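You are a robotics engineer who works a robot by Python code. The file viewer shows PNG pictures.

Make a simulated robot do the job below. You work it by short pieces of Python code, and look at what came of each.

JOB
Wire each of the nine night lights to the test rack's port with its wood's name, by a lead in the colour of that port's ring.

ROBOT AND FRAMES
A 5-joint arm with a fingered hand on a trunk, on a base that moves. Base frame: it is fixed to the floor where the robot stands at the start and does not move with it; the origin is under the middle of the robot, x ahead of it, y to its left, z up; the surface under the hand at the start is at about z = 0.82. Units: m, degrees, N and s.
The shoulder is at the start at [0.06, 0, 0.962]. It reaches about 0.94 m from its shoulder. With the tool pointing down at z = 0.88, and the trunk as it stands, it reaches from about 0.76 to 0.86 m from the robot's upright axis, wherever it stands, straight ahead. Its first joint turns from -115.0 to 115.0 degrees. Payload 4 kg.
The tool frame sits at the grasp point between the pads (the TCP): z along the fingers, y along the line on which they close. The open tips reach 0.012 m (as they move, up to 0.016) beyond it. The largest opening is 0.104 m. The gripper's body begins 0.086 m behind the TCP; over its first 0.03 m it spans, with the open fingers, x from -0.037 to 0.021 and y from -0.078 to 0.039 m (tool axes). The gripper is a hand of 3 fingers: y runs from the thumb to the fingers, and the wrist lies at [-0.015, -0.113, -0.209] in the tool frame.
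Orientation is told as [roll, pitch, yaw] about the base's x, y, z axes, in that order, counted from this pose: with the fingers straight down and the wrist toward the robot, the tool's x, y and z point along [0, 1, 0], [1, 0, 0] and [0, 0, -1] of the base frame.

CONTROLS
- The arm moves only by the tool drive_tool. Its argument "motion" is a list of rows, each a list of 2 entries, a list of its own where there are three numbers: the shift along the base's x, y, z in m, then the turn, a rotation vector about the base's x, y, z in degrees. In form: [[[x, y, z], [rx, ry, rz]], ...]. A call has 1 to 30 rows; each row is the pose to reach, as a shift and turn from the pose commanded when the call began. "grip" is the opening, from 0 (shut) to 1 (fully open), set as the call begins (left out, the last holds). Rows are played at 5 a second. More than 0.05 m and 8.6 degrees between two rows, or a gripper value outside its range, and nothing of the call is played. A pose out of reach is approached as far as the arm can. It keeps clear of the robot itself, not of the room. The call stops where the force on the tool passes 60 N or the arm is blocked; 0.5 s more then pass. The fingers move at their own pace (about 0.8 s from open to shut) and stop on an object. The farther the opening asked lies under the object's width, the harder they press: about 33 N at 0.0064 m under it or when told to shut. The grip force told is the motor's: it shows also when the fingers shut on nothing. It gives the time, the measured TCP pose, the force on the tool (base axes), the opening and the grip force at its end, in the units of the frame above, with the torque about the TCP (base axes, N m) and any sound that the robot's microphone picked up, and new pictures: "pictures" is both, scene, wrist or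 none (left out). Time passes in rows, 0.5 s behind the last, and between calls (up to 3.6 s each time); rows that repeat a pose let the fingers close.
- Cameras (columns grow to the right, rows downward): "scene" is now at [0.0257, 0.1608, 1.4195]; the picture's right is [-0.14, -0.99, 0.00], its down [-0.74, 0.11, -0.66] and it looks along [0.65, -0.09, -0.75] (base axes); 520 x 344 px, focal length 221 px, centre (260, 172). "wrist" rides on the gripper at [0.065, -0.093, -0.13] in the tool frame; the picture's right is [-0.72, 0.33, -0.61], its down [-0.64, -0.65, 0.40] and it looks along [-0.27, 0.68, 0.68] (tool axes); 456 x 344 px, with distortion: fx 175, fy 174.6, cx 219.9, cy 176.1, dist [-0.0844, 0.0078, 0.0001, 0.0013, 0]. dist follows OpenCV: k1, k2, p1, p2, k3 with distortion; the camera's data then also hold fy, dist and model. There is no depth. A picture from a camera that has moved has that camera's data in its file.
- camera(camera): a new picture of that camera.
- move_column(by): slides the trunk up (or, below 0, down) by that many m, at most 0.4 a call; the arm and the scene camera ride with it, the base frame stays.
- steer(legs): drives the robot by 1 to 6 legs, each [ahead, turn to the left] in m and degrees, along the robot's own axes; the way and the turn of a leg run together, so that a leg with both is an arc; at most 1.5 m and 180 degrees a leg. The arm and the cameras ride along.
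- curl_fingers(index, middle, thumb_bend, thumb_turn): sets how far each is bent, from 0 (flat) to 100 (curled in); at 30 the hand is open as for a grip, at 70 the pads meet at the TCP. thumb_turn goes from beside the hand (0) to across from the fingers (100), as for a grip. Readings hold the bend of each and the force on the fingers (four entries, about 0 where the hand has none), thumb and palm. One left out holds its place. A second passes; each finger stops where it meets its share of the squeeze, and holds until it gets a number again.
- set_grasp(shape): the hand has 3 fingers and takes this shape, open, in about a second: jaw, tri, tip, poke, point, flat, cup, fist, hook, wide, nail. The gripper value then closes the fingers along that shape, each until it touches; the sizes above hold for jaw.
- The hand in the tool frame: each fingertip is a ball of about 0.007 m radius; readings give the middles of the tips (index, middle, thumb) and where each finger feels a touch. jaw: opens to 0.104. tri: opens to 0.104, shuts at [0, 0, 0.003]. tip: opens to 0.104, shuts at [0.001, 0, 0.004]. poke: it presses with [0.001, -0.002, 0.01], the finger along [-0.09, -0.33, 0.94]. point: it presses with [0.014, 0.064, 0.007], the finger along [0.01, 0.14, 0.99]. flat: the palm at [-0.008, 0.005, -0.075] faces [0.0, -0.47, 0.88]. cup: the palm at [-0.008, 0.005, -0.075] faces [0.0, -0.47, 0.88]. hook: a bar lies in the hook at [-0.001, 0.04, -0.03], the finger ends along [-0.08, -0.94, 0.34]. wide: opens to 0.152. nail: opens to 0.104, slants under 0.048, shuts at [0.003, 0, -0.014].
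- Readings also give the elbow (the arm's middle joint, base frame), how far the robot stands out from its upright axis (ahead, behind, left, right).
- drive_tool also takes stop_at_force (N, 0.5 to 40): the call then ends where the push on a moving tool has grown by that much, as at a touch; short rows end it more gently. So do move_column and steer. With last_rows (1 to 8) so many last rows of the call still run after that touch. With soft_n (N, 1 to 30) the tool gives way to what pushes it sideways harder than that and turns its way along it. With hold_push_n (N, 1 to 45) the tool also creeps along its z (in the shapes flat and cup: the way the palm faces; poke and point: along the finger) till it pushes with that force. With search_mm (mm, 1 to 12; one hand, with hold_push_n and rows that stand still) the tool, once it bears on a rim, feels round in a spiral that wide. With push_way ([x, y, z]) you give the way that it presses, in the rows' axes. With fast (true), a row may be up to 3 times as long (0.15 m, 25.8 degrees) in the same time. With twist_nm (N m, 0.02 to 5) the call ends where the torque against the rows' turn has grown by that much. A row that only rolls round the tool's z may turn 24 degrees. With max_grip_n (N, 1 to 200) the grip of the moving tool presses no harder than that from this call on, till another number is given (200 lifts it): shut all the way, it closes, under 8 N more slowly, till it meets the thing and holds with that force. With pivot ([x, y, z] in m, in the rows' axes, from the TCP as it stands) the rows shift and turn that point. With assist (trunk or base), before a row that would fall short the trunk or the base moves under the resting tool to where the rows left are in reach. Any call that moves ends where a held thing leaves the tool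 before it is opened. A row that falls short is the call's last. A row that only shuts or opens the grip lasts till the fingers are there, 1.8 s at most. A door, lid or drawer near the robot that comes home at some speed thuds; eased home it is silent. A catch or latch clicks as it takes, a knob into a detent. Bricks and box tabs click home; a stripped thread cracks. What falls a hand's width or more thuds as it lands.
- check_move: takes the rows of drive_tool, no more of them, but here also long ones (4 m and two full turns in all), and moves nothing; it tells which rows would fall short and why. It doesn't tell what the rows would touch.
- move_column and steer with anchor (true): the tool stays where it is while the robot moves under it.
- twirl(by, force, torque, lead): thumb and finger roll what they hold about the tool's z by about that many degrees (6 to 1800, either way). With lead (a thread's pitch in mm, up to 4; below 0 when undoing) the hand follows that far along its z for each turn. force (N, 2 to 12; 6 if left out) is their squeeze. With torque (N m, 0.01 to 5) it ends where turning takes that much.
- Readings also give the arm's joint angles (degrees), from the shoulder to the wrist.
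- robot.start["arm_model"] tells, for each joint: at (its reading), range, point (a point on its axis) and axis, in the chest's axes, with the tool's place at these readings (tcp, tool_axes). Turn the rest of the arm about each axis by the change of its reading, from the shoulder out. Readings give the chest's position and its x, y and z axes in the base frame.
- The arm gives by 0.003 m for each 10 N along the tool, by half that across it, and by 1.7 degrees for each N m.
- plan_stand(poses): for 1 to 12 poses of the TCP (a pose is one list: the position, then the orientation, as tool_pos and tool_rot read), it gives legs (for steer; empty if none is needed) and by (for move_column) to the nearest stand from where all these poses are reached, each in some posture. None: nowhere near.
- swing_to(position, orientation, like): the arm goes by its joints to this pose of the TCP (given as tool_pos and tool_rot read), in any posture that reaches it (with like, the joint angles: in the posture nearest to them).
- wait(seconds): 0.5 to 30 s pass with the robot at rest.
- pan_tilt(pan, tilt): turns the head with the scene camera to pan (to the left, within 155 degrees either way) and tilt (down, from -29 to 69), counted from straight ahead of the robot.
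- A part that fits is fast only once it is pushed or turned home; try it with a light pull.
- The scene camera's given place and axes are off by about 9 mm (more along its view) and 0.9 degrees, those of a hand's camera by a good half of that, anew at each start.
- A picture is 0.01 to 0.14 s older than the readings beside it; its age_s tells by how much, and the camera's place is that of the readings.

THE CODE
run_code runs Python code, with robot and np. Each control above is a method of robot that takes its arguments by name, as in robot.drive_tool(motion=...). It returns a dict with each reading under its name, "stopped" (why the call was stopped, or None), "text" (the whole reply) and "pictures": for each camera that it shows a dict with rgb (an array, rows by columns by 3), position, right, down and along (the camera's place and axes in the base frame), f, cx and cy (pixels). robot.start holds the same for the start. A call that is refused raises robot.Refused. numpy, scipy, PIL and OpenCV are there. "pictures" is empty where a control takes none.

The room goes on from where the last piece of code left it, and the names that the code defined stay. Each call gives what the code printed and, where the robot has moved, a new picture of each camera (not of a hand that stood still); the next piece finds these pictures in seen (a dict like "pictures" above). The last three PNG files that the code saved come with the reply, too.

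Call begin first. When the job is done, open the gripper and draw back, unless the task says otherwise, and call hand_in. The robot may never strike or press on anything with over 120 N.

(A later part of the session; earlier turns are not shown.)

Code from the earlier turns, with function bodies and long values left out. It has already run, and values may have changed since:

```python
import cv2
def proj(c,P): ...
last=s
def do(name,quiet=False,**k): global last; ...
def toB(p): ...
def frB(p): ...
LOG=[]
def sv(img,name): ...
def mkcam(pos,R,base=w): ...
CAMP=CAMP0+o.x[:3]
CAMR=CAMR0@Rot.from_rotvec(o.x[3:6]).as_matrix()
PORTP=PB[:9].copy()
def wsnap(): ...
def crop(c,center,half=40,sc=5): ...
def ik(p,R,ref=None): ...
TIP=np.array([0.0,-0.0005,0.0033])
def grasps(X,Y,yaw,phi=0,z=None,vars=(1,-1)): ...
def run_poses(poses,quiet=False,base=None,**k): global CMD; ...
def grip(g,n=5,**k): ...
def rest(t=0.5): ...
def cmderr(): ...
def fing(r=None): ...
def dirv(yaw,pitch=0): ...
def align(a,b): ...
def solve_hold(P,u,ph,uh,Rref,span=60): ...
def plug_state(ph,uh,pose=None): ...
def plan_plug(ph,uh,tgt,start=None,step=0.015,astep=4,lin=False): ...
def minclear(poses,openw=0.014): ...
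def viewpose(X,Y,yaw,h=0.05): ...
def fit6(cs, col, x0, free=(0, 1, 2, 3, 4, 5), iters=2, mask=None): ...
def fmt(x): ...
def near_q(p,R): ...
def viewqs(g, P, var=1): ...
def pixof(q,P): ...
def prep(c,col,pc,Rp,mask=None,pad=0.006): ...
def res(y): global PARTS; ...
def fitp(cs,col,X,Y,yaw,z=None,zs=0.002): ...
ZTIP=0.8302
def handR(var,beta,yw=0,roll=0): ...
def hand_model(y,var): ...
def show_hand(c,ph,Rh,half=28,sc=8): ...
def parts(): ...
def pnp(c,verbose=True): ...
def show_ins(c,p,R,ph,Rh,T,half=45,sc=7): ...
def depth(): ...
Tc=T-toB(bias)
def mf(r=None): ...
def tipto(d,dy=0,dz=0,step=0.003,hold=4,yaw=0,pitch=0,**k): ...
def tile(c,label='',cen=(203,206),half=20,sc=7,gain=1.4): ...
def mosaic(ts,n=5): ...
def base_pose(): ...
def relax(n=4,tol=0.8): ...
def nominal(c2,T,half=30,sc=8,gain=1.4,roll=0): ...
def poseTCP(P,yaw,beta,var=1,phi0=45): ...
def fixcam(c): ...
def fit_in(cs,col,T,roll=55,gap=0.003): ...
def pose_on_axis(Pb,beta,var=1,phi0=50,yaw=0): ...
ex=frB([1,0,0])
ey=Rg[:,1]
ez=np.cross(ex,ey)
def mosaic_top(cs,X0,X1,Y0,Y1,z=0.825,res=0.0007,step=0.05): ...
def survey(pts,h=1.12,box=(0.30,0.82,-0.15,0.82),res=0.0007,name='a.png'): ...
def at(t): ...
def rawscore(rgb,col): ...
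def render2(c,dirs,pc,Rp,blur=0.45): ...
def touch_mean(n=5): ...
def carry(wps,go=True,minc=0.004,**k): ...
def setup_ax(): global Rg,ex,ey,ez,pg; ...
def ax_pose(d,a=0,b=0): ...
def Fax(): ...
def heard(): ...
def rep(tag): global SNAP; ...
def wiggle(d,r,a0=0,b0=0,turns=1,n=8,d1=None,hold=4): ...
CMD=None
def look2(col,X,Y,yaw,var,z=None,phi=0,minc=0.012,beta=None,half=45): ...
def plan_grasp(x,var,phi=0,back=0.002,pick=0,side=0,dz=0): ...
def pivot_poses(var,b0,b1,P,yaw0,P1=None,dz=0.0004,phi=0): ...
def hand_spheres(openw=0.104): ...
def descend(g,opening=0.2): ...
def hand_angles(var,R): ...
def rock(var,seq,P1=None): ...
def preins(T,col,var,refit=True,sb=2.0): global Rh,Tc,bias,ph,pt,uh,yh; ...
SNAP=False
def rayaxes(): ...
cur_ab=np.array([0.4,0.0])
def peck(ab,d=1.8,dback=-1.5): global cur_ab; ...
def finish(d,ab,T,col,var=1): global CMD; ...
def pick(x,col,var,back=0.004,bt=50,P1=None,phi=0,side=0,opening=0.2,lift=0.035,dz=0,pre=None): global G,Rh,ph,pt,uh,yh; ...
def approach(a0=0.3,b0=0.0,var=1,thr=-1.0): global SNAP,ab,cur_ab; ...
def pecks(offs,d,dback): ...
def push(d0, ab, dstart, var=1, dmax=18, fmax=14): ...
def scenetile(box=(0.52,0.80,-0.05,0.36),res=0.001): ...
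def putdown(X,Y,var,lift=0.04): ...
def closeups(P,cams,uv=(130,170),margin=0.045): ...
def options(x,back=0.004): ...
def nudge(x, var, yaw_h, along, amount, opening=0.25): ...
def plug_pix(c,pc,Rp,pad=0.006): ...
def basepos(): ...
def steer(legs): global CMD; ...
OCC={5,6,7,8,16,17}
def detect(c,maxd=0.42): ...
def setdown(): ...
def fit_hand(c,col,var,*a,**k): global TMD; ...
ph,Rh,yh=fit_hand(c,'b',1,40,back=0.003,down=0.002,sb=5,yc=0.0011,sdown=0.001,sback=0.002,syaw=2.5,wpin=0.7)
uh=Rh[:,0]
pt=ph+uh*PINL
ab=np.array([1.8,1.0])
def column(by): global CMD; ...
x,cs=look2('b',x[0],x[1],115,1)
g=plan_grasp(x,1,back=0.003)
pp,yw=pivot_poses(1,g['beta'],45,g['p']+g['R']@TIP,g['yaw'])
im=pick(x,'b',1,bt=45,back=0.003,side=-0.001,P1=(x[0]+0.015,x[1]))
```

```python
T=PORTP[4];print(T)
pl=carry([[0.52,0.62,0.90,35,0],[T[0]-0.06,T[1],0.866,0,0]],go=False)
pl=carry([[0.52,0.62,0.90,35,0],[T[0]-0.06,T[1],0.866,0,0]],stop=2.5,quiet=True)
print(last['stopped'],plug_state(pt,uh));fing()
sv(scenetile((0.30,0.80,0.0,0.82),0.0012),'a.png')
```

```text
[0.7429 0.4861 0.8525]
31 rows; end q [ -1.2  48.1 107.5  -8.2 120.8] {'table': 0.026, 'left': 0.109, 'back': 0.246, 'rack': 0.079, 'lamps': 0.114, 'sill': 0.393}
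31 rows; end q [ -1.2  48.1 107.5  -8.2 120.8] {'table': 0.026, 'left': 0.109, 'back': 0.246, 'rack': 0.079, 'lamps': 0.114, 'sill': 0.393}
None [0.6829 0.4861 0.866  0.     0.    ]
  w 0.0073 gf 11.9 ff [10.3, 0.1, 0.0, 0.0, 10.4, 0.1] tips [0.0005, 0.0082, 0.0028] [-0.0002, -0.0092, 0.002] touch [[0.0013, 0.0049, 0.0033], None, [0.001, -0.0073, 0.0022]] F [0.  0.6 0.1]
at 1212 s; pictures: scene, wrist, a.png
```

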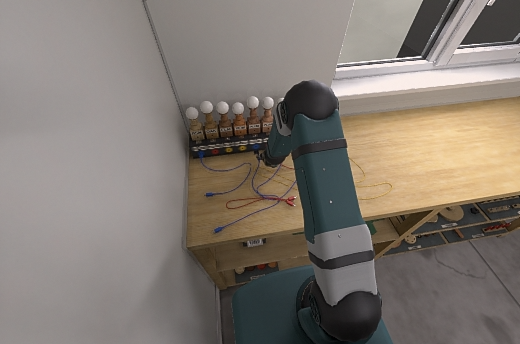

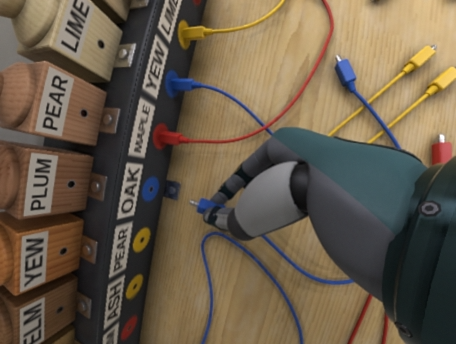

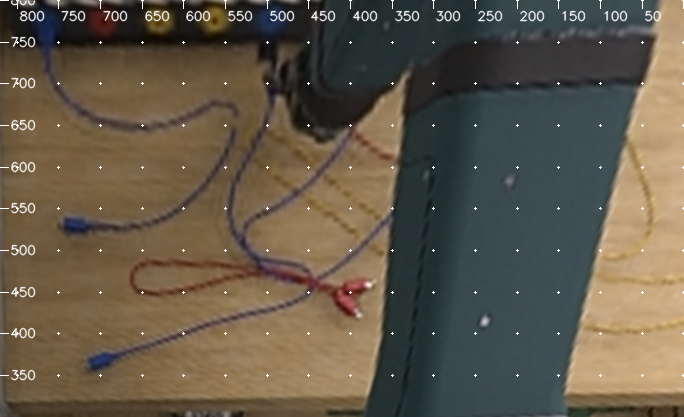

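```python
pl=carry([[T[0]-0.022,T[1],T[2],0,0]],stop=2.5,quiet=True,minc=0.002)
print(last['stopped']);rest()
im=preins(T,'b',1);sv(im,'a.png')
```

```text
4 rows; end q [ -1.1  53.4  98.2  -4.2 120.6] {'table': 0.013, 'left': 0.287, 'back': 0.208, 'rack': 0.041, 'lamps': 0.081, 'sill': 0.369}
None
touch mm [[1.1, 4.6, 3.2], [0.2, -7.1, 1.8]]
pnp [2, 3, 12, 4, 13, 14, 15] shift mm [-0.424  -1.1435 -0.2043] deg [-0.1219  0.0582 -0.0215] res px 0.39
in hand: back 2.1 y -1.1 down 1.8 beta 41.9 yaw -1.7 roll -1.0 rms 0.045 pin tip [18.5 -0.4 21.3]
tip-target mm [-23.2  -1.1  -0.2] axis [ 1.    -0.02  -0.015]
at 1216 s; pictures: scene, wrist, a.png
```

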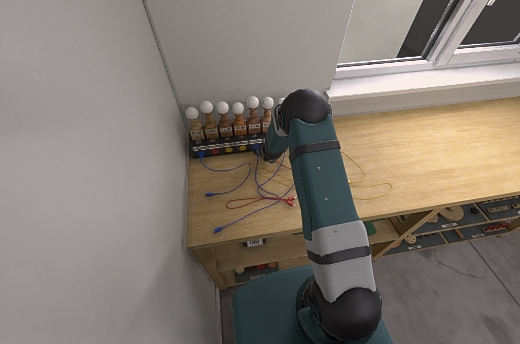

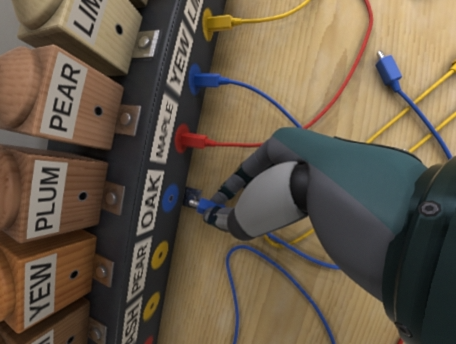

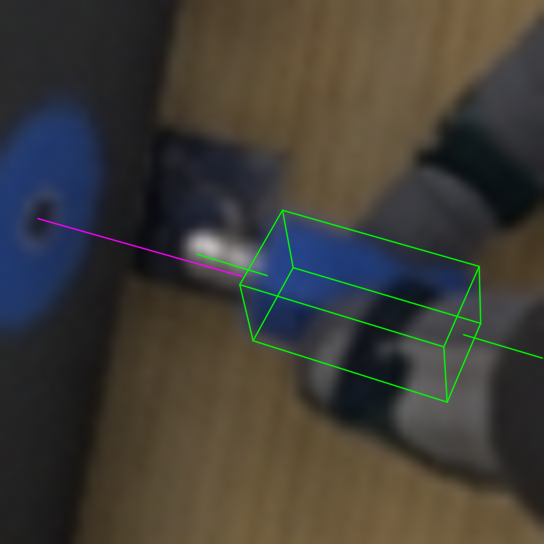

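```python
d,im=approach(0.8,0,1);sv(im,'a.png');print(d)
F=pecks([(1.6,0),(-1.6,0),(0,1.6),(0,-1.6)],d+0.3,d-3)
```

```text
d-3.0 F [-0.2 -0.1  0.1] at [-2.3  2.1  0.4] gf 11.8 idx [0.5 8.2 2.8] th [-0.2 -9.2  2. ]  
d-1.5 F [-0.3 -0.  -0.2] at [-1.3  1.2  0.8] gf 12.1 idx [0.5 8.2 2.8] th [-0.2 -9.2  2. ]  
d0.0 F [-0.3 -0.3 -0.1] at [ 0.   1.6 -0.5] gf 12.3 idx [0.5 8.2 2.8] th [-0.2 -9.2  2. ]  
d1.0 F [-0.7  0.  -0.1] at [ 1.3  0.5 -0.5] gf 11.6 idx [0.5 8.2 2.8] th [-0.2 -9.2  2. ]  
d2.0 F [-2.6 -0.1  0.7] at [ 1.3  0.7 -0.2] gf 12.2 idx [0.5 8.2 2.8] th [-0.2 -9.2  2. ]  
2
peck (1.6, 0) F [-3.4  0.6  0.3] at [1.3 3.3 0. ] gf 11.9 idx [0.5 8.2 2.8] th [ 1.4 -8.1  1.4]  
peck (-1.6, 0) F [-3.   0.4  0.3] at [0.9 0.1 0.2] gf 12.2 idx [0.5 8.2 2.8] th [-0.1 -7.7  1.6]  
peck (0, 1.6) F [-3.2  0.4  0.3] at [1.3 1.6 1.6] gf 11.8 idx [0.5 8.2 2.8] th [-0.5 -8.7  2.6]  
peck (0, -1.6) F [-3.4  0.4  0.7] at [ 1.7  1.4 -0.6] gf 12.1 idx [0.6 8.8 2.8] th [ 0.6 -8.8  2.7]
at 1234 s; pictures: scene, wrist, a.png
```

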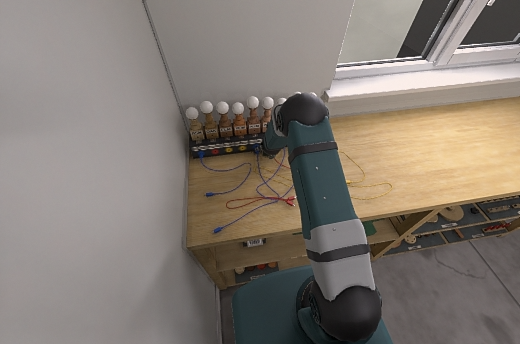

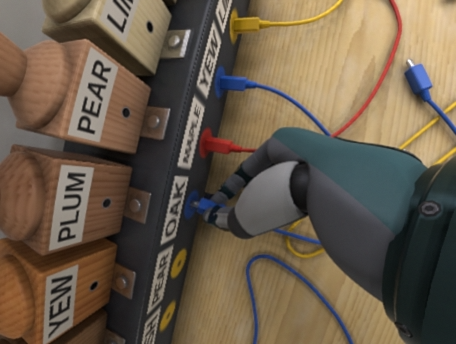

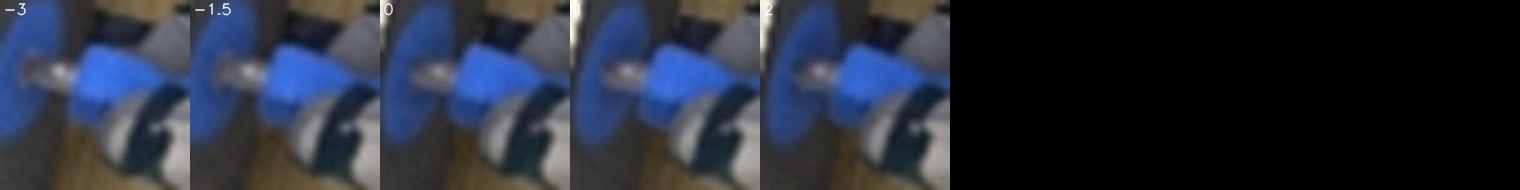

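```python
run_poses([ax_pose(-1,*cur_ab),ax_pose(-3,*cur_ab),ax_pose(-4,*ab)]+[ax_pose(-4,*ab)]*3,quiet=True)
c=wsnap();p,R,ob=pnp(c)
sv(np.hstack([tile(c,cen=(198,206),half=22,sc=12,gain=1.8),show_ins(c,p,R,ph,Rh,T,22,12)]),'a.png')
```

```text
pnp [2, 3, 12, 13, 14, 15] shift mm [-0.6334 -0.9106  0.4626] deg [-0.0567  0.0347  0.0537] res px 0.14
at 1235 s; pictures: scene, wrist, a.png
```

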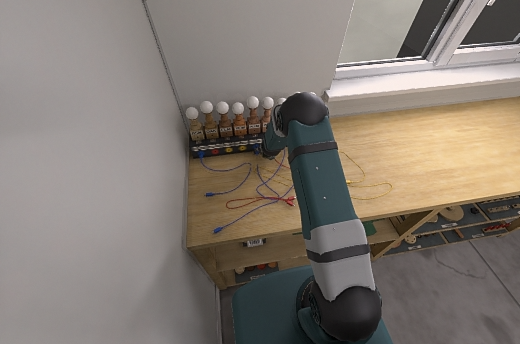

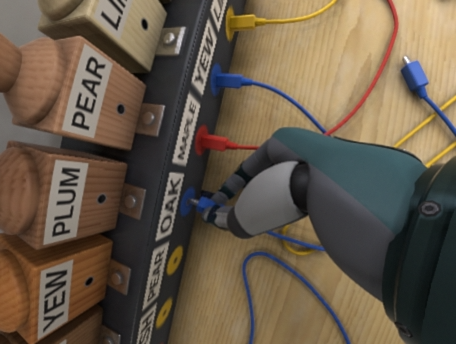

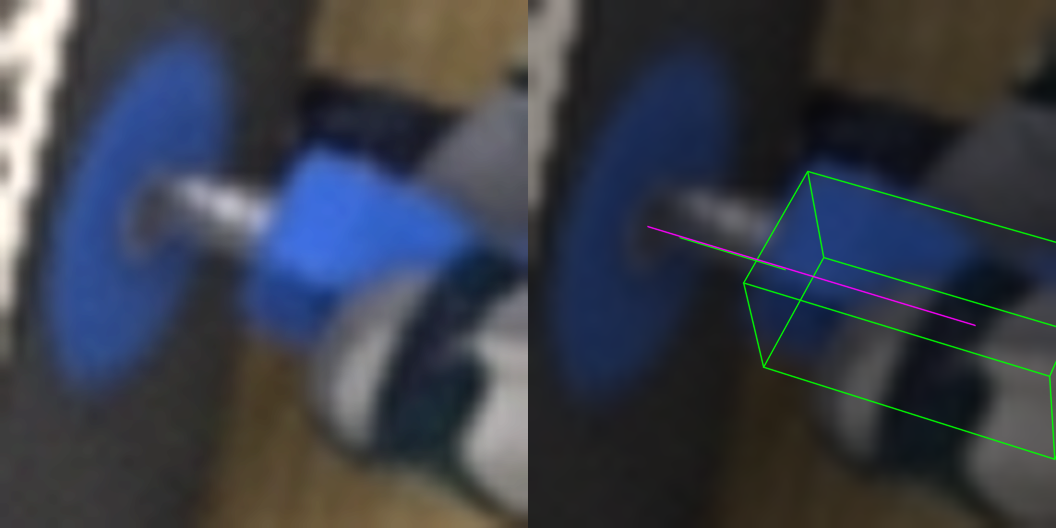

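```python
run_poses([ax_pose(d,0,0) for d in (-8,-14,-20,-26,-30,-30,-30)],quiet=True);rest()
im=preins(T,'b',1,sb=4);fing()
sv(np.hstack([tile(LOG[-1],cen=(200,205),half=34,sc=8,gain=1.6),im]),'a.png')
```

```text
touch mm [[1.2, 5.8, 2.7], [-0.3, -5.8, 1.8]]
pnp [2, 11, 3, 12, 4, 13, 14, 15] shift mm [-0.3627 -0.7567  0.8297] deg [-0.0851  0.0243  0.0361] res px 0.24
in hand: back 1.9 y -0.1 down 2.0 beta 44.7 yaw 0.4 roll -0.7 rms 0.056 pin tip [17.3 -0.2 22.3]
tip-target mm [-29.1   1.2  -0.6] axis [ 0.998  0.061 -0.01 ]
  w 0.0068 gf 11.7 ff [10.1, 0.0, 0.1, 0.1, 10.0, 0.0] tips [0.0006, 0.0088, 0.0028] [0.0, -0.0082, 0.0019] touch [[0.0013, 0.0062, 0.0027], None, [-0.0006, -0.0059, 0.0014]] F [ 0.2 -0.2 -0.8]
at 1239 s; pictures: scene, wrist, a.png
```

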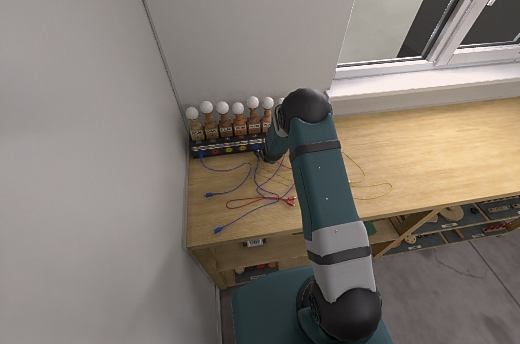

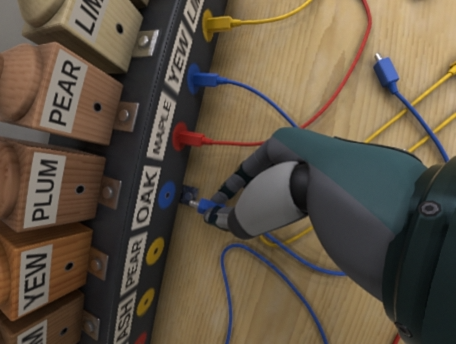

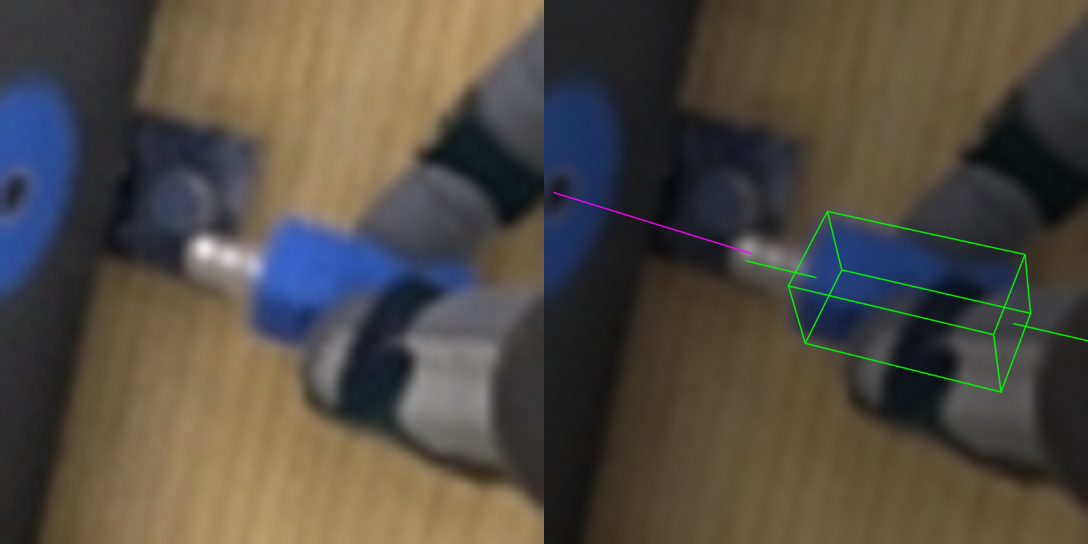

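```python
pl=carry([[Tc[0]-0.02,Tc[1],Tc[2],0,0]],quiet=True,minc=0.002)
d,im=approach(0.0,0,1);sv(im,'a.png');print(d)
F=pecks([(1.8,0),(-1.8,0),(0,1.8),(0,-1.8)],d+0.3,d-3)
```

```text
2 rows; end q [ -1.3  53.8  98.7  -6.3 123.7] {'table': 0.011, 'left': 0.285, 'back': 0.206, 'rack': 0.039, 'lamps': 0.079, 'sill': 0.372}
d-3.0 F [-0.3  0.1  0.3] at [-3.1  0.9  1.7] gf 12.7 idx [0.6 8.8 2.8] th [ 1.2 -8.7  1.8]  
d-1.5 F [ 0.3 -0.  -0. ] at [-1.7  2.1  0.2] gf 11.8 idx [0.6 8.8 2.8] th [ 1.2 -8.7  1.8]  
d0.0 F [-0.2 -0.2  0.1] at [0.2 1.  1.3] gf 11.3 idx [0.6 8.8 2.8] th [ 1.2 -8.7  1.8]  
d1.0 F [ 0.1  0.2 -0. ] at [1.5 2.  0.7] gf 12.5 idx [0.6 8.8 2.8] th [ 1.2 -8.7  1.8]  
d2.0 F [-0.4  0.2  0. ] at [2.7 1.9 0.6] gf 12.4 idx [0.6 8.8 2.8] th [ 1.2 -8.7  1.8]  
d3.0 F [-2.4  0.4  0.1] at [2.5 0.5 0.6] gf 12.0 idx [0.6 8.8 2.8] th [-0.4 -7.6  2.1]  
3
peck (1.8, 0) F [-3.2  0.2  0.4] at [2.7 2.3 1.1] gf 12.0 idx [0.6 8.8 2.8] th [-0.4 -7.6  2.1]  
peck (-1.8, 0) F [-2.7  0.2  0.5] at [ 3.  -0.2  0.2] gf 12.1 idx [0.6 8.8 2.8] th [-0.4 -7.6  2.1]  
peck (0, 1.8) F [-2.4  0.7  0.3] at [2.5 0.7 2.3] gf 11.7 idx [0.6 8.8 2.8] th [-0.4 -7.6  2.1]  
peck (0, -1.8) F [-2.8  0.2  0.3] at [ 2.2  1.4 -0.8] gf 12.6 idx [0.6 8.8 2.8] th [-0.4 -7.6  2.1]
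at 1258 s; pictures: scene, wrist, a.png
```

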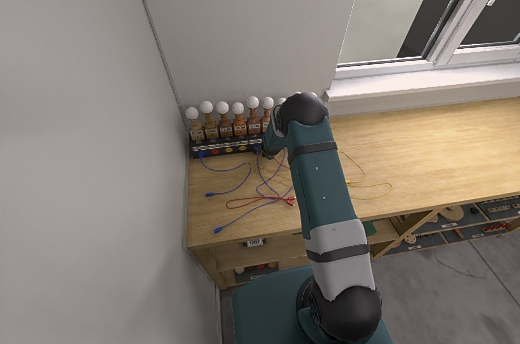

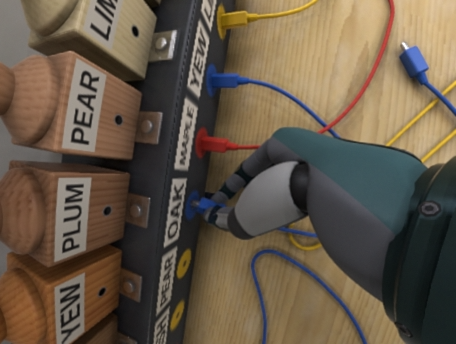

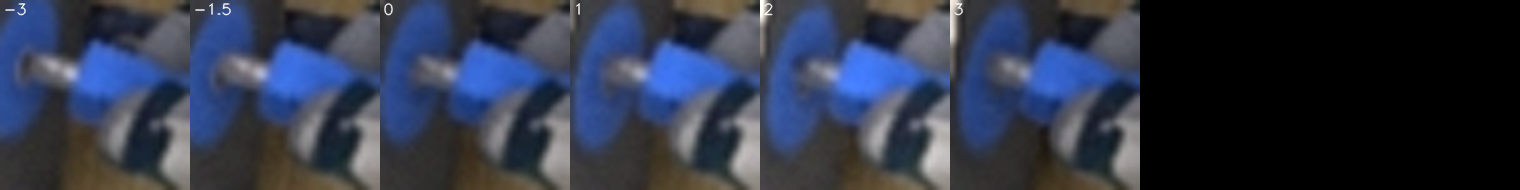

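```python
def facecheck(ab_,d,T,n=3):
    F=peck(np.array(ab_,float),d=d,dback=d-3);rep('touch')
    cs=[wsnap() for _ in range(n)]
    c=dict(cs[0]);c['rgb']=np.mean([k['rgb'].astype(float) for k in cs],0).astype(np.uint8)
    p,R,ob=pnp(c)
    cc=dict(mkcam(p+R@CAMP,R@CAMR),rgb=c['rgb']);half=16;sc=18
    im,off=crop(cc,proj(cc,frB(T))[0]+[5,0],half,sc);im=np.clip(im.astype(float)*1.9,0,255).astype(np.uint8);im2=im.copy()
    U=lambda P:tuple(((proj(cc,P)[0]-off+0.5)*sc-0.5).astype(int))
    for a_ in (-4,-2,0,2,4):
        for b_ in (-4,-2,0,2,4):
            cv2.circle(im2,U(frB(T)+(ey*a_+ez*b_)/1000),2,(255,0,255) if (a_,b_)!=(0,0) else (0,255,0),-1)
    cv2.putText(im2,'a',U(frB(T)+ey*0.006),0,0.6,(255,255,0),1);cv2.putText(im2,'b',U(frB(T)+ez*0.006),0,0.6,(255,255,0),1)
    return np.hstack([im,im2])
sv(facecheck((0,0),2.6,T),'a.png')
print(toB(ey),toB(ez))
```

```text
touch F [-0.9  0.3  0.2] at [ 2.5  0.6 -0. ] gf 11.9 idx [0.3 8.6 3.2] th [-0.6 -8.7  1.8]  
pnp [2, 3, 12, 13, 14, 15] shift mm [-0.471  -0.7274 -0.0414] deg [-0.0873  0.015  -0.0046] res px 0.18
[ 0.     -0.6658 -0.7461] [-0.      0.7461 -0.6658]
at 1261 s; pictures: scene, wrist, a.png
```

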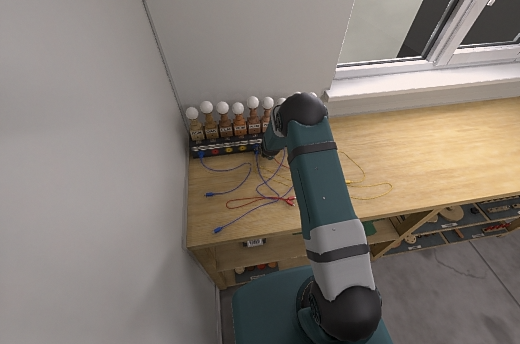

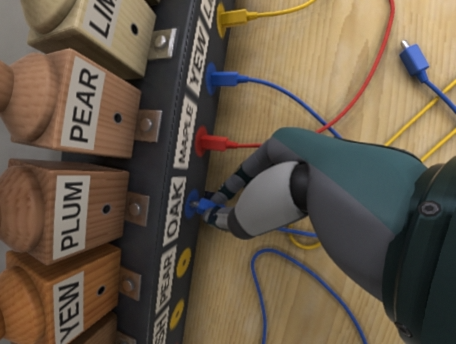

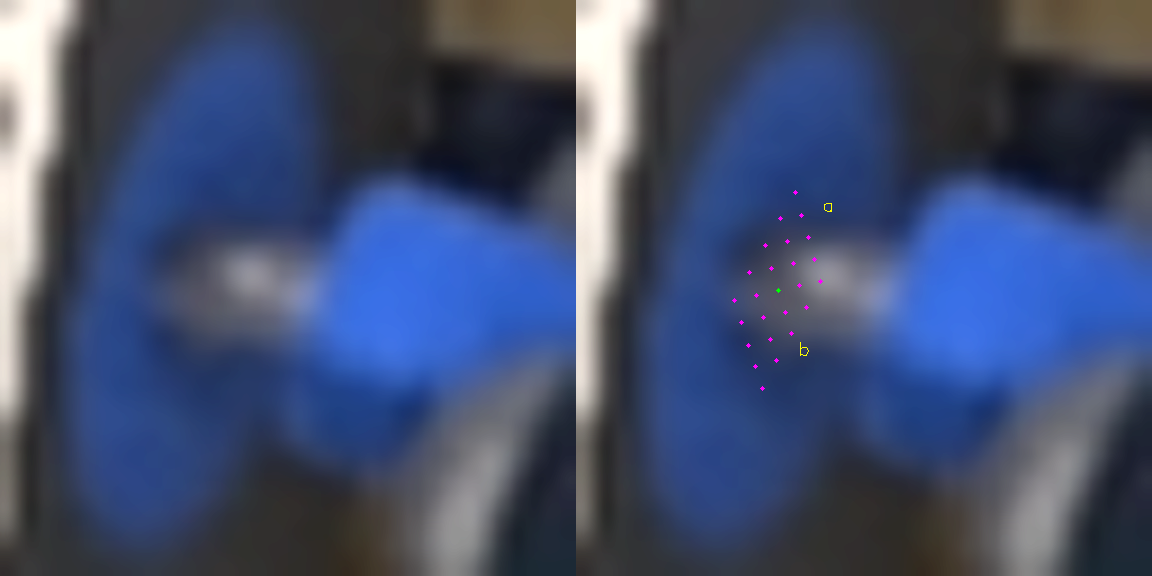

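```python
F=pecks([(-2.3,-2.0),(2.0,2.3),(-3.2,0.3),(0.3,3.2)],3.3,0)
```

```text
peck (-2.3, -2.0) F [-2.5  0.4  0.6] at [ 2.9 -1.2 -1. ] gf 11.5 idx [0.3 8.6 3.2] th [-0.6 -8.7  1.8]  
peck (2.0, 2.3) F [-3.3  0.2  0.2] at [2.8 3.  3. ] gf 12.1 idx [0.3 8.6 3.2] th [-0.6 -8.7  1.8]  
peck (-3.2, 0.3) F [-3.5  0.4  0.4] at [ 2.6 -2.7  0.9] gf 12.8 idx [0.3 8.6 3.2] th [-0.1 -8.9  3.3]  
peck (0.3, 3.2) F [-3.1  0.6  0.3] at [2.3 0.7 4.3] gf 11.9 idx [1.6 8.2 3.8] th [ 1.3 -7.9  2.1]
at 1272 s; pictures: scene, wrist
```

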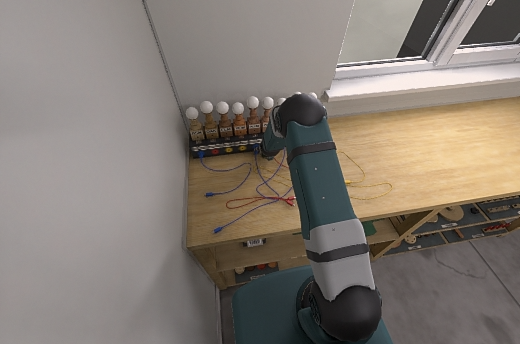

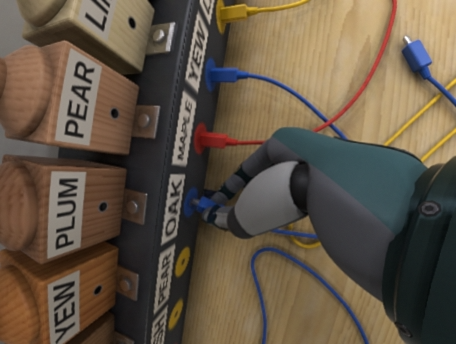

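```python
F=peck(np.array([0.,0.]),d=3.6,dback=0);rep('c');fing()
print(last['text'][-1500:])
im=facecheck((0,0),3.6,T);sv(im,'a.png')
```

```text
c F [-2.5 -0.1  0.1] at [3.5 1.6 0.6] gf 11.7 idx [2.  7.9 3.7] th [-1.5 -8.7  2.9]  
  w 0.0056 gf 11.7 ff [10.5, 0.0, 0.1, 0.1, 11.7, 0.0] tips [0.002, 0.0079, 0.0037] [-0.0015, -0.0087, 0.0029] touch [[0.0008, 0.0056, 0.0031], None, [-0.0006, -0.0074, 0.0032]] F [-2.5  0.3  0.6] 
t: 1274.4
tool_pos: [0.8256, 0.26, 0.854]
tool_rot: [44.0, 48.3, -107.3]
ft_force: [-2.3, 1.0, 0.6]
mean force: [-2.32, 0.83, 0.0]
ft_torque: [-0.05, -0.01, 0.02]
width: 0.0056
grip_force: 11.7
shape: tip
bend: [70.0, 100.0, 69.0, 100.0]
finger forces: [10.5, 0.0, 0.1, 0.1, 11.7, 0.0]
fingertips: [[0.002, 0.0079, 0.0037], [-0.0086, -0.0025, -0.0589], [-0.0015, -0.0087, 0.0029]]
touch: [[0.0008, 0.0056, 0.0031], -, [-0.0006, -0.0074, 0.0032]]
joint angles: [-1.1, 56.4, 0.0, 92.7, 0.0, -2.9, 123.6]
elbow: [0.4602, 0.3315, 1.317]
joints allow a turn about the tool's z of: [0.0, 0.0]
trunk travel left (down, up): [-0.674, 0.316]
robot x, y, heading: [0.1115, 0.4239, -15.8]
stands out: [0.749, 0.286, 0.326, 0.326]
chest position: [0.109, 0.4253, 1.1601]
chest axes: [[0.9628, -0.2703, 0.0002], [0.2703, 0.9628, -0.0001], [-0.0001, 0.0002, 1.0]]
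head pan, tilt: [-10.0, 51.9]
touch F [-4.1  0.6  0.5] at [2.1 1.5 0.2] gf 11.6 idx [1.5 8.3 2.5] th [ 2.2 -8.6  3. ]  
pnp [2, 3, 12, 13, 14, 15] shift mm [-0.0511 -0.5639  0.4382] deg [-0.0498  0.0026  0.0059] res px 0.19
at 1277 s; pictures: scene, wrist, a.png
```

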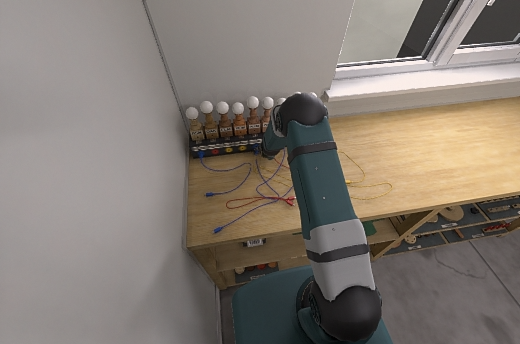

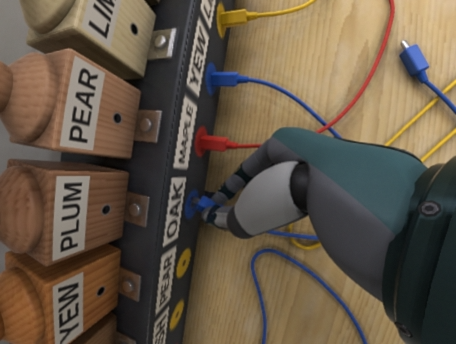

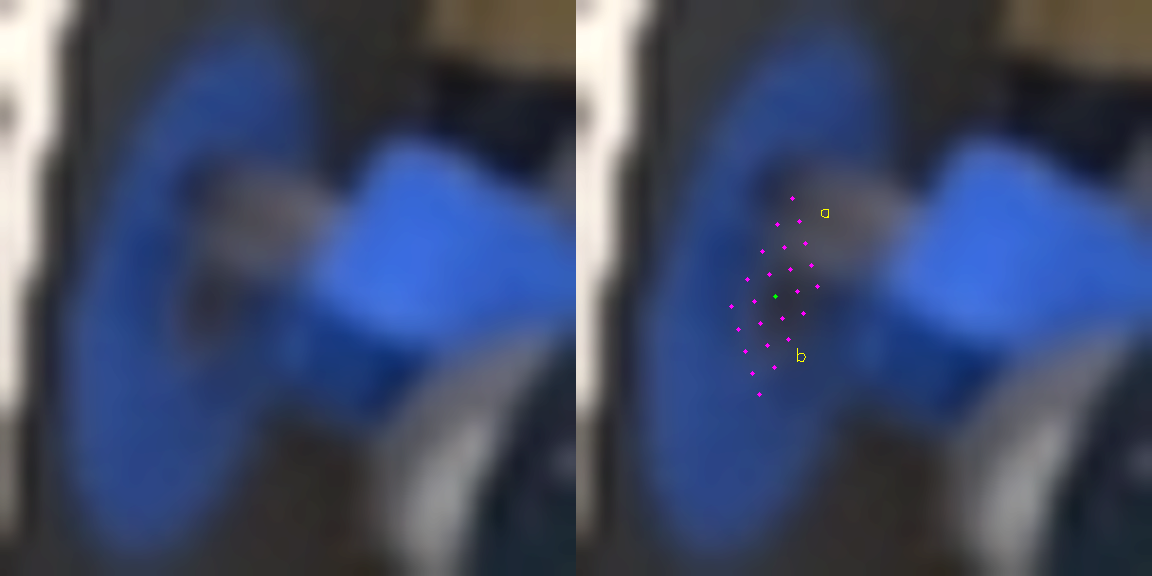

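```python
ts=[]
for d in (0,-4,-12,-25):
    run_poses([ax_pose(d+1,0,0),ax_pose(d,0,0)]+[ax_pose(d,0,0)]*2,quiet=True);ts.append(tile(wsnap(),str(d),cen=(205,207),half=22,sc=8,gain=1.7));fing()
sv(np.hstack(ts),'b.png')
im=preins(T,'b',1,sb=8)
sv(np.hstack([tile(LOG[-1],cen=(200,205),half=34,sc=8,gain=1.6),im]),'a.png')
```

```text
w 0.0058 gf 11.8 ff [9.9, 0.0, 0.1, 0.0, 9.8, 0.1] tips [0.0015, 0.0083, 0.0025] [0.0022, -0.0086, 0.003] touch [[0.0007, 0.0044, 0.0036], None, [0.0029, -0.0065, 0.003]] F [-0.2 -0.5 -0.6] 
  w 0.0058 gf 11.9 ff [10.0, 0.0, 0.0, 0.0, 9.8, 0.1] tips [0.0015, 0.0083, 0.0025] [-0.0009, -0.0088, 0.0024] touch [[0.0012, 0.0045, 0.0037], None, [0.0002, -0.0067, 0.002]] F [ 0.8  0.2 -0.9] 
  w 0.0063 gf 12.2 ff [10.0, 0.0, 0.0, 0.1, 9.9, 0.0] tips [0.0015, 0.0083, 0.0025] [0.0, -0.0089, 0.0022] touch [[0.0011, 0.0051, 0.0022], None, [-0.0003, -0.0071, 0.0021]] F [-0.6 -0.8 -0.3] 
  w 0.0064 gf 12.5 ff [10.0, 0.0, 0.0, 0.1, 10.0, 0.0] tips [0.0015, 0.0083, 0.0025] [0.0, -0.0089, 0.0022] touch [[0.001, 0.0049, 0.0033], None, [0.0, -0.0067, 0.0017]] F [ 0.4  0.  -0.5] 
touch mm [[0.7, 4.6, 2.8], [0.1, -7.0, 2.2]]
pnp [2, 3, 12, 4, 13, 14, 15] shift mm [-0.9466 -0.3253  1.1265] deg [-0.1013  0.0627  0.0652] res px 0.27
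in hand: back 1.7 y -1.1 down 1.9 beta 43.2 yaw -1.0 roll -1.0 rms 0.038 pin tip [17.7 -0.7 21.6]
tip-target mm [-26.   -0.8   0.4] axis [ 0.999 -0.037 -0.004]
at 1283 s; pictures: scene, wrist, b.png, a.png
```

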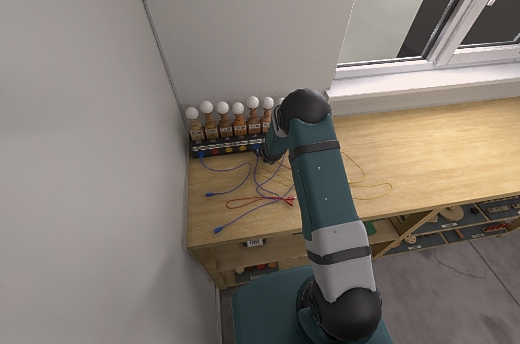

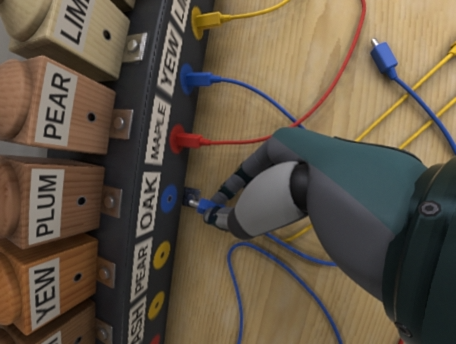

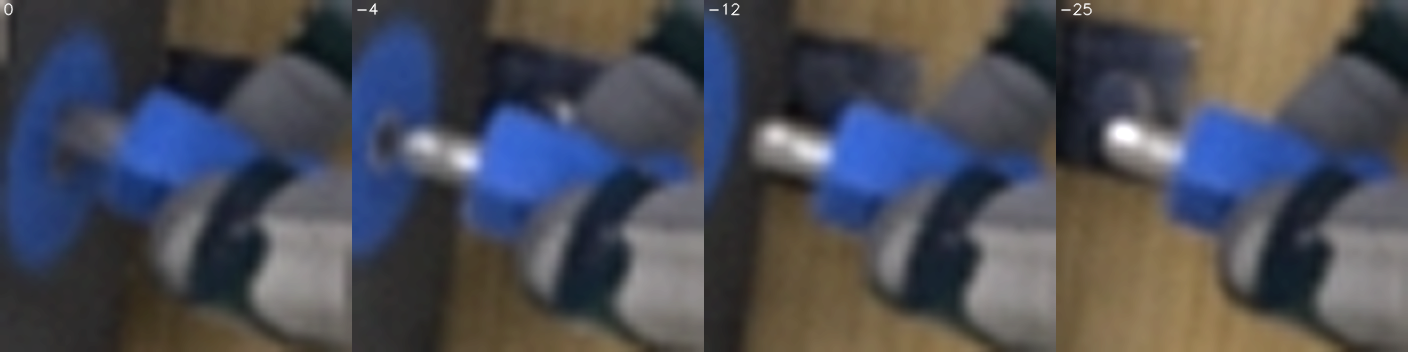

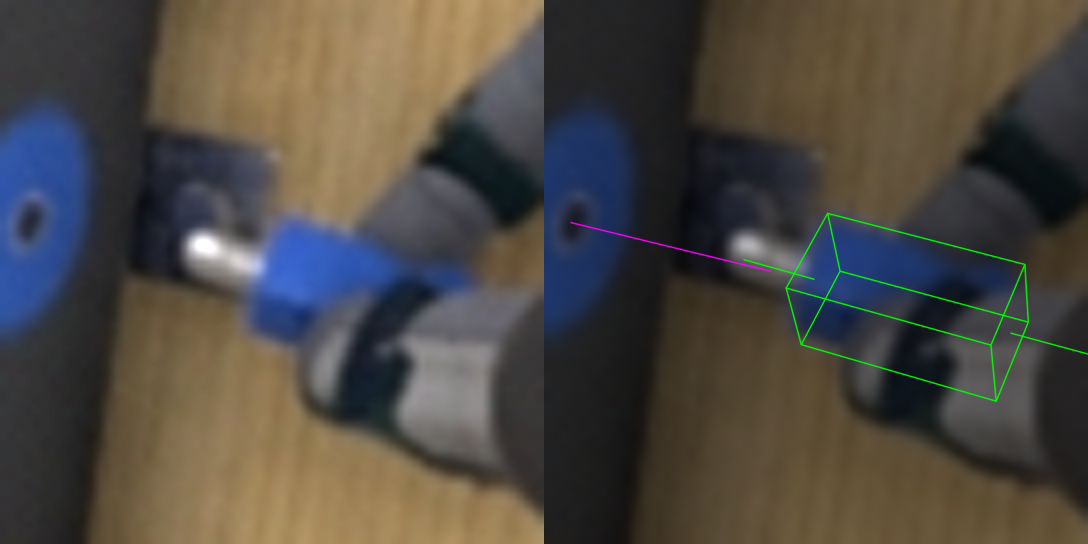

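```python
pl=carry([[Tc[0]-0.02,Tc[1],Tc[2],0,0]],quiet=True,minc=0.002)
d,im=approach(0.6,0.3,1);print(d)
ts=[im]
d1=d-0.2;t2=[]
for r_ in (0.8,1.4,2.0,2.8):
    wiggle(d1,r_,*ab,turns=2);rep('r%.1f'%r_)
    t2.append(tile(wsnap(),str(r_),cen=(202,208),half=19,sc=5,gain=1.8))
    if Fax()[0]>-0.9: break
sv(np.vstack([im,mosaic(t2,8)]),'a.png')
```

```text
2 rows; end q [ -1.2  53.9  98.2  -6.  121. ] {'table': 0.011, 'left': 0.286, 'back': 0.205, 'rack': 0.038, 'lamps': 0.078, 'sill': 0.369}
d-3.0 F [0.1 0.1 0.2] at [-2.8  2.3  0.7] gf 12.0 idx [1.5 8.3 2.5] th [ 0.  -8.9  2.2]  
d-1.5 F [-0.   0.1  0.3] at [-1.8  1.8  1.1] gf 11.9 idx [1.5 8.3 2.5] th [ 1.2 -8.8  2.5]  
d0.0 F [-0.3  0.2  0.1] at [0.1 2.3 0.6] gf 11.7 idx [1.5 8.3 2.5] th [ 1.2 -8.8  2.5]  
d1.0 F [-0.9  0.1  0.1] at [0.4 1.9 0.3] gf 12.0 idx [1.5 8.3 2.5] th [ 1.2 -8.8  2.5]  
d2.0 F [-2.3  0.7  0.3] at [1.4 1.4 0.6] gf 11.7 idx [1.5 8.3 2.5] th [-0.3 -9.3  2.5]  
2
r0.8 F [-1.6  0.1  0.3] at [1.6 1.3 0.5] gf 12.1 idx [1.5 8.3 2.5] th [-0.3 -9.3  2.5]  
r1.4 F [-3.6  0.4  1. ] at [ 1.3  1.7 -0.1] gf 12.0 idx [1.5 8.3 2.5] th [ 0.  -9.1  2.7]  
r2.0 F [-3.   0.7  0.6] at [ 1.7  2.2 -0.1] gf 12.1 idx [1.4 9.2 2.8] th [-0.2 -9.4  1.6]  
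r2.8 F [-1.7  0.1  0.3] at [ 2.1  1.  -0.1] gf 12.0 idx [1.4 9.2 2.8] th [-0.2 -9.4  1.6]
at 1308 s; pictures: scene, wrist, a.png
```

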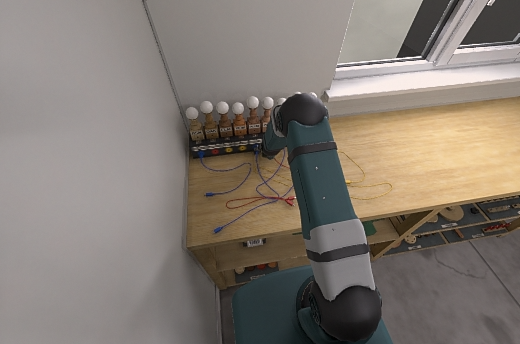

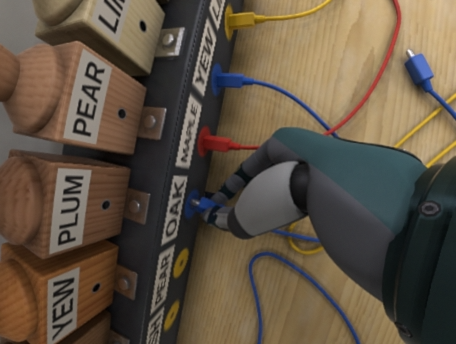

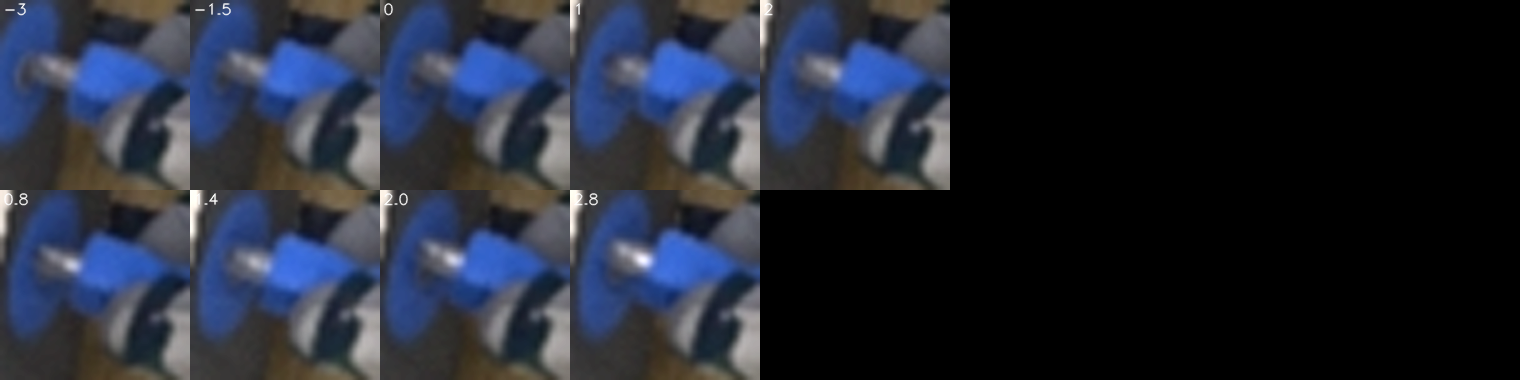

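```python
def zoomax(T,lab='',n=2,half=14,sc=12,gain=1.9):
    cs=[wsnap() for _ in range(n)]
    c=dict(cs[0]);c['rgb']=np.mean([k['rgb'].astype(float) for k in cs],0).astype(np.uint8)
    p,R,ob=pnp(c,verbose=False);e=(p+R@pt-frB(T))*1000
    cc=dict(mkcam(p+R@CAMP,R@CAMR),rgb=c['rgb'])
    im,off=crop(cc,proj(cc,frB(T))[0]+[6,1],half,sc);im=np.clip(im.astype(float)*gain,0,255).astype(np.uint8)
    U=lambda P:tuple(((proj(cc,P)[0]-off+0.5)*sc-0.5).astype(int))
    cv2.line(im,U(frB(T)),U(frB(T-[0.02,0,0])),(255,0,255),1);cv2.circle(im,U(p+R@pt),3,(0,255,0),-1)
    cv2.putText(im,lab,(3,14),0,0.5,(255,255,0),1)
    print(lab,'model tip d,a,b',np.round([e@ex,e@ey,e@ez],1),'F',Fax().round(1));return im
ims=[]
run_poses([ax_pose(d,0,0) for d in (0,-4,-8,-10,-10,-8,-6,-4,-2.5,-2.5,-2.5)],quiet=True)
for ab_ in [(0,0),(-1,1),(-2.5,-0.5),(0.5,2.5)]:
    run_poses([ax_pose(-5,*ab_)]*3+[ax_pose(-3,*ab_),ax_pose(-1,*ab_)]+[ax_pose(-1,*ab_)]*3,quiet=True);ims.append(zoomax(T,str(ab_)))
cur_ab=np.array(ab_)
sv(np.hstack(ims),'a.png')
```

```text
(0, 0) model tip d,a,b [-0.8  0.2  0.3] F [ 0.1  0.4 -0.1]
(-1, 1) model tip d,a,b [-0.7 -0.7  1.1] F [-0.6 -0.2  0.1]
(-2.5, -0.5) model tip d,a,b [-0.6 -2.2 -0. ] F [ 0.2  0.  -0.4]
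(0.5, 2.5) model tip d,a,b [-0.7  0.7  3.1] F [-0.5 -0.2  0. ]
at 1317 s; pictures: scene, wrist, a.png
```

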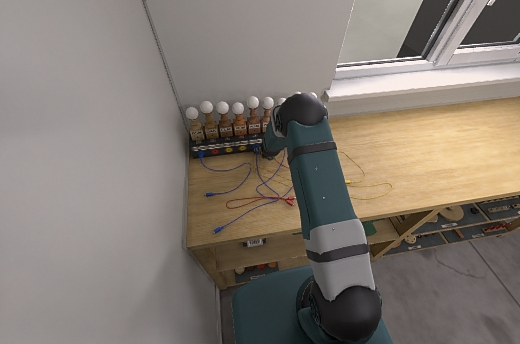

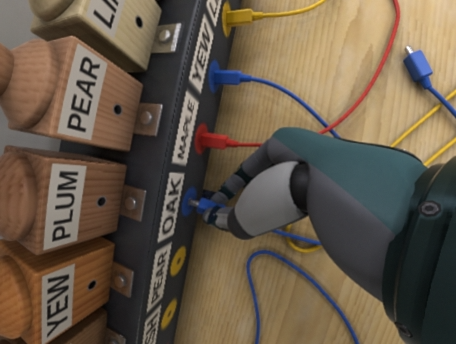

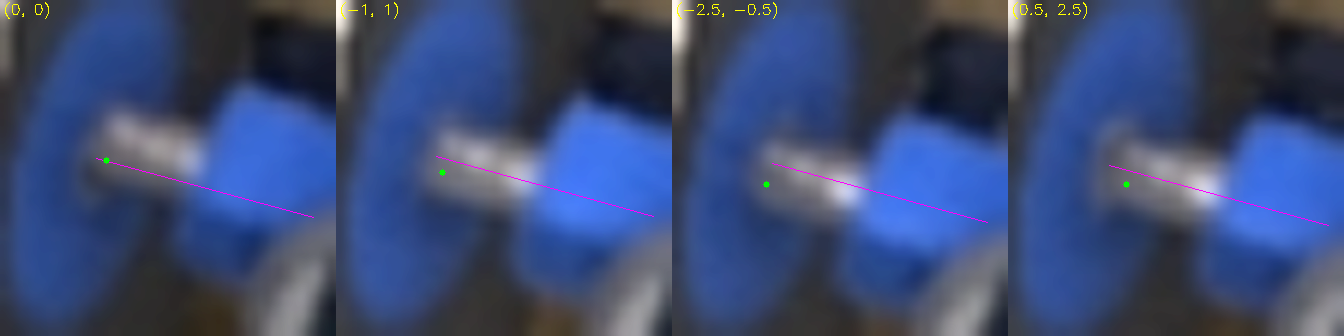

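```python
ims=[]
for k in (0,1.5,-1.5,3,-3,4.5):
    ab_=np.array([-1.0,0.9])+k*np.array([-0.72,-0.69])
    F=peck(ab_,d=2.0,dback=-3);ims.append(zoomax(T,'k%.1f'%k,n=1,sc=9))
    if F[0]>-0.8: break
sv(np.hstack(ims),'a.png')
```

```text
k0.0 model tip d,a,b [ 2.2 -0.8  1.2] F [-1.8  0.5  0.1]
k1.5 model tip d,a,b [ 1.8 -2.1  0.2] F [-2.5  0.2  0.7]
k-1.5 model tip d,a,b [1.7 0.6 2.2] F [-2.5 -0.   0.5]
k3.0 model tip d,a,b [ 1.6 -2.7 -0.8] F [-2.7  0.3  0.6]
k-3.0 model tip d,a,b [1.6 1.1 3.2] F [-1.8  0.3  0.2]
k4.5 model tip d,a,b [ 1.6 -3.9 -1.6] F [-2.1  0.3  0.4]
at 1333 s; pictures: scene, wrist, a.png
```

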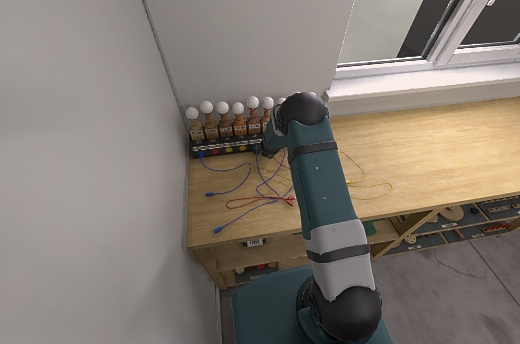

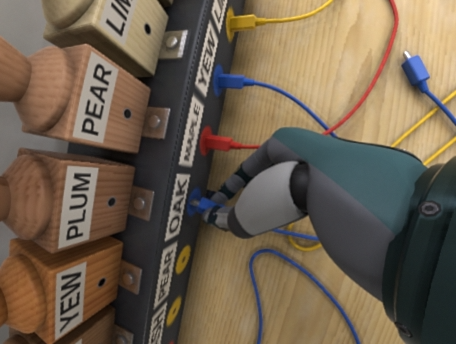

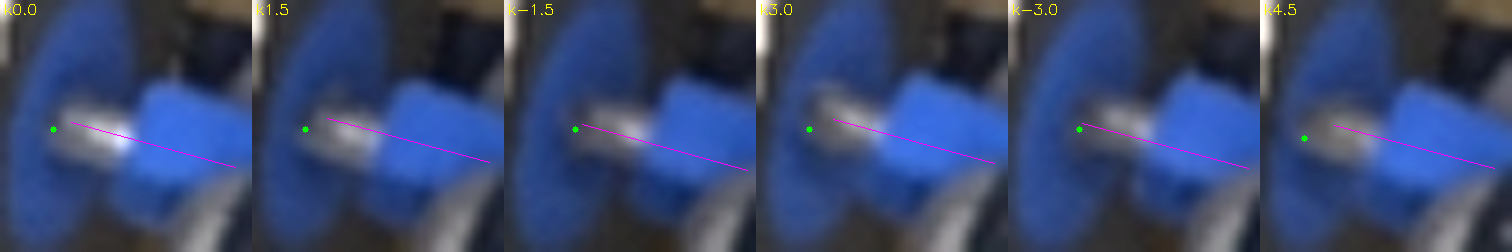

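```python
ab=np.array([-1.0,0.9]);F=peck(ab,d=2.0,dback=-4);rep('p')
d,im=push(0.5,ab,2,1);sv(im,'a.png');print(d,SNAP)
```

```text
p F [-2.7  0.6  0.7] at [ 1.2 -0.4  1.1] gf 11.8 idx [1.  8.6 3.1] th [-0.7 -8.7  2.7]  
d3.0 F [-3.3  1.   0.6] at [ 2.2 -0.6  1.9] gf 12.9 idx [0.3 8.9 4. ] th [-1.4 -7.8  1.7]  
d4.0 F [-6.7  1.5  1.4] at [2.4 0.7 1.7] gf 12.9 idx [1.5 8.9 3.9] th [ 0.1 -8.3  1.9]  
4 False
at 1343 s; pictures: scene, wrist, a.png
```

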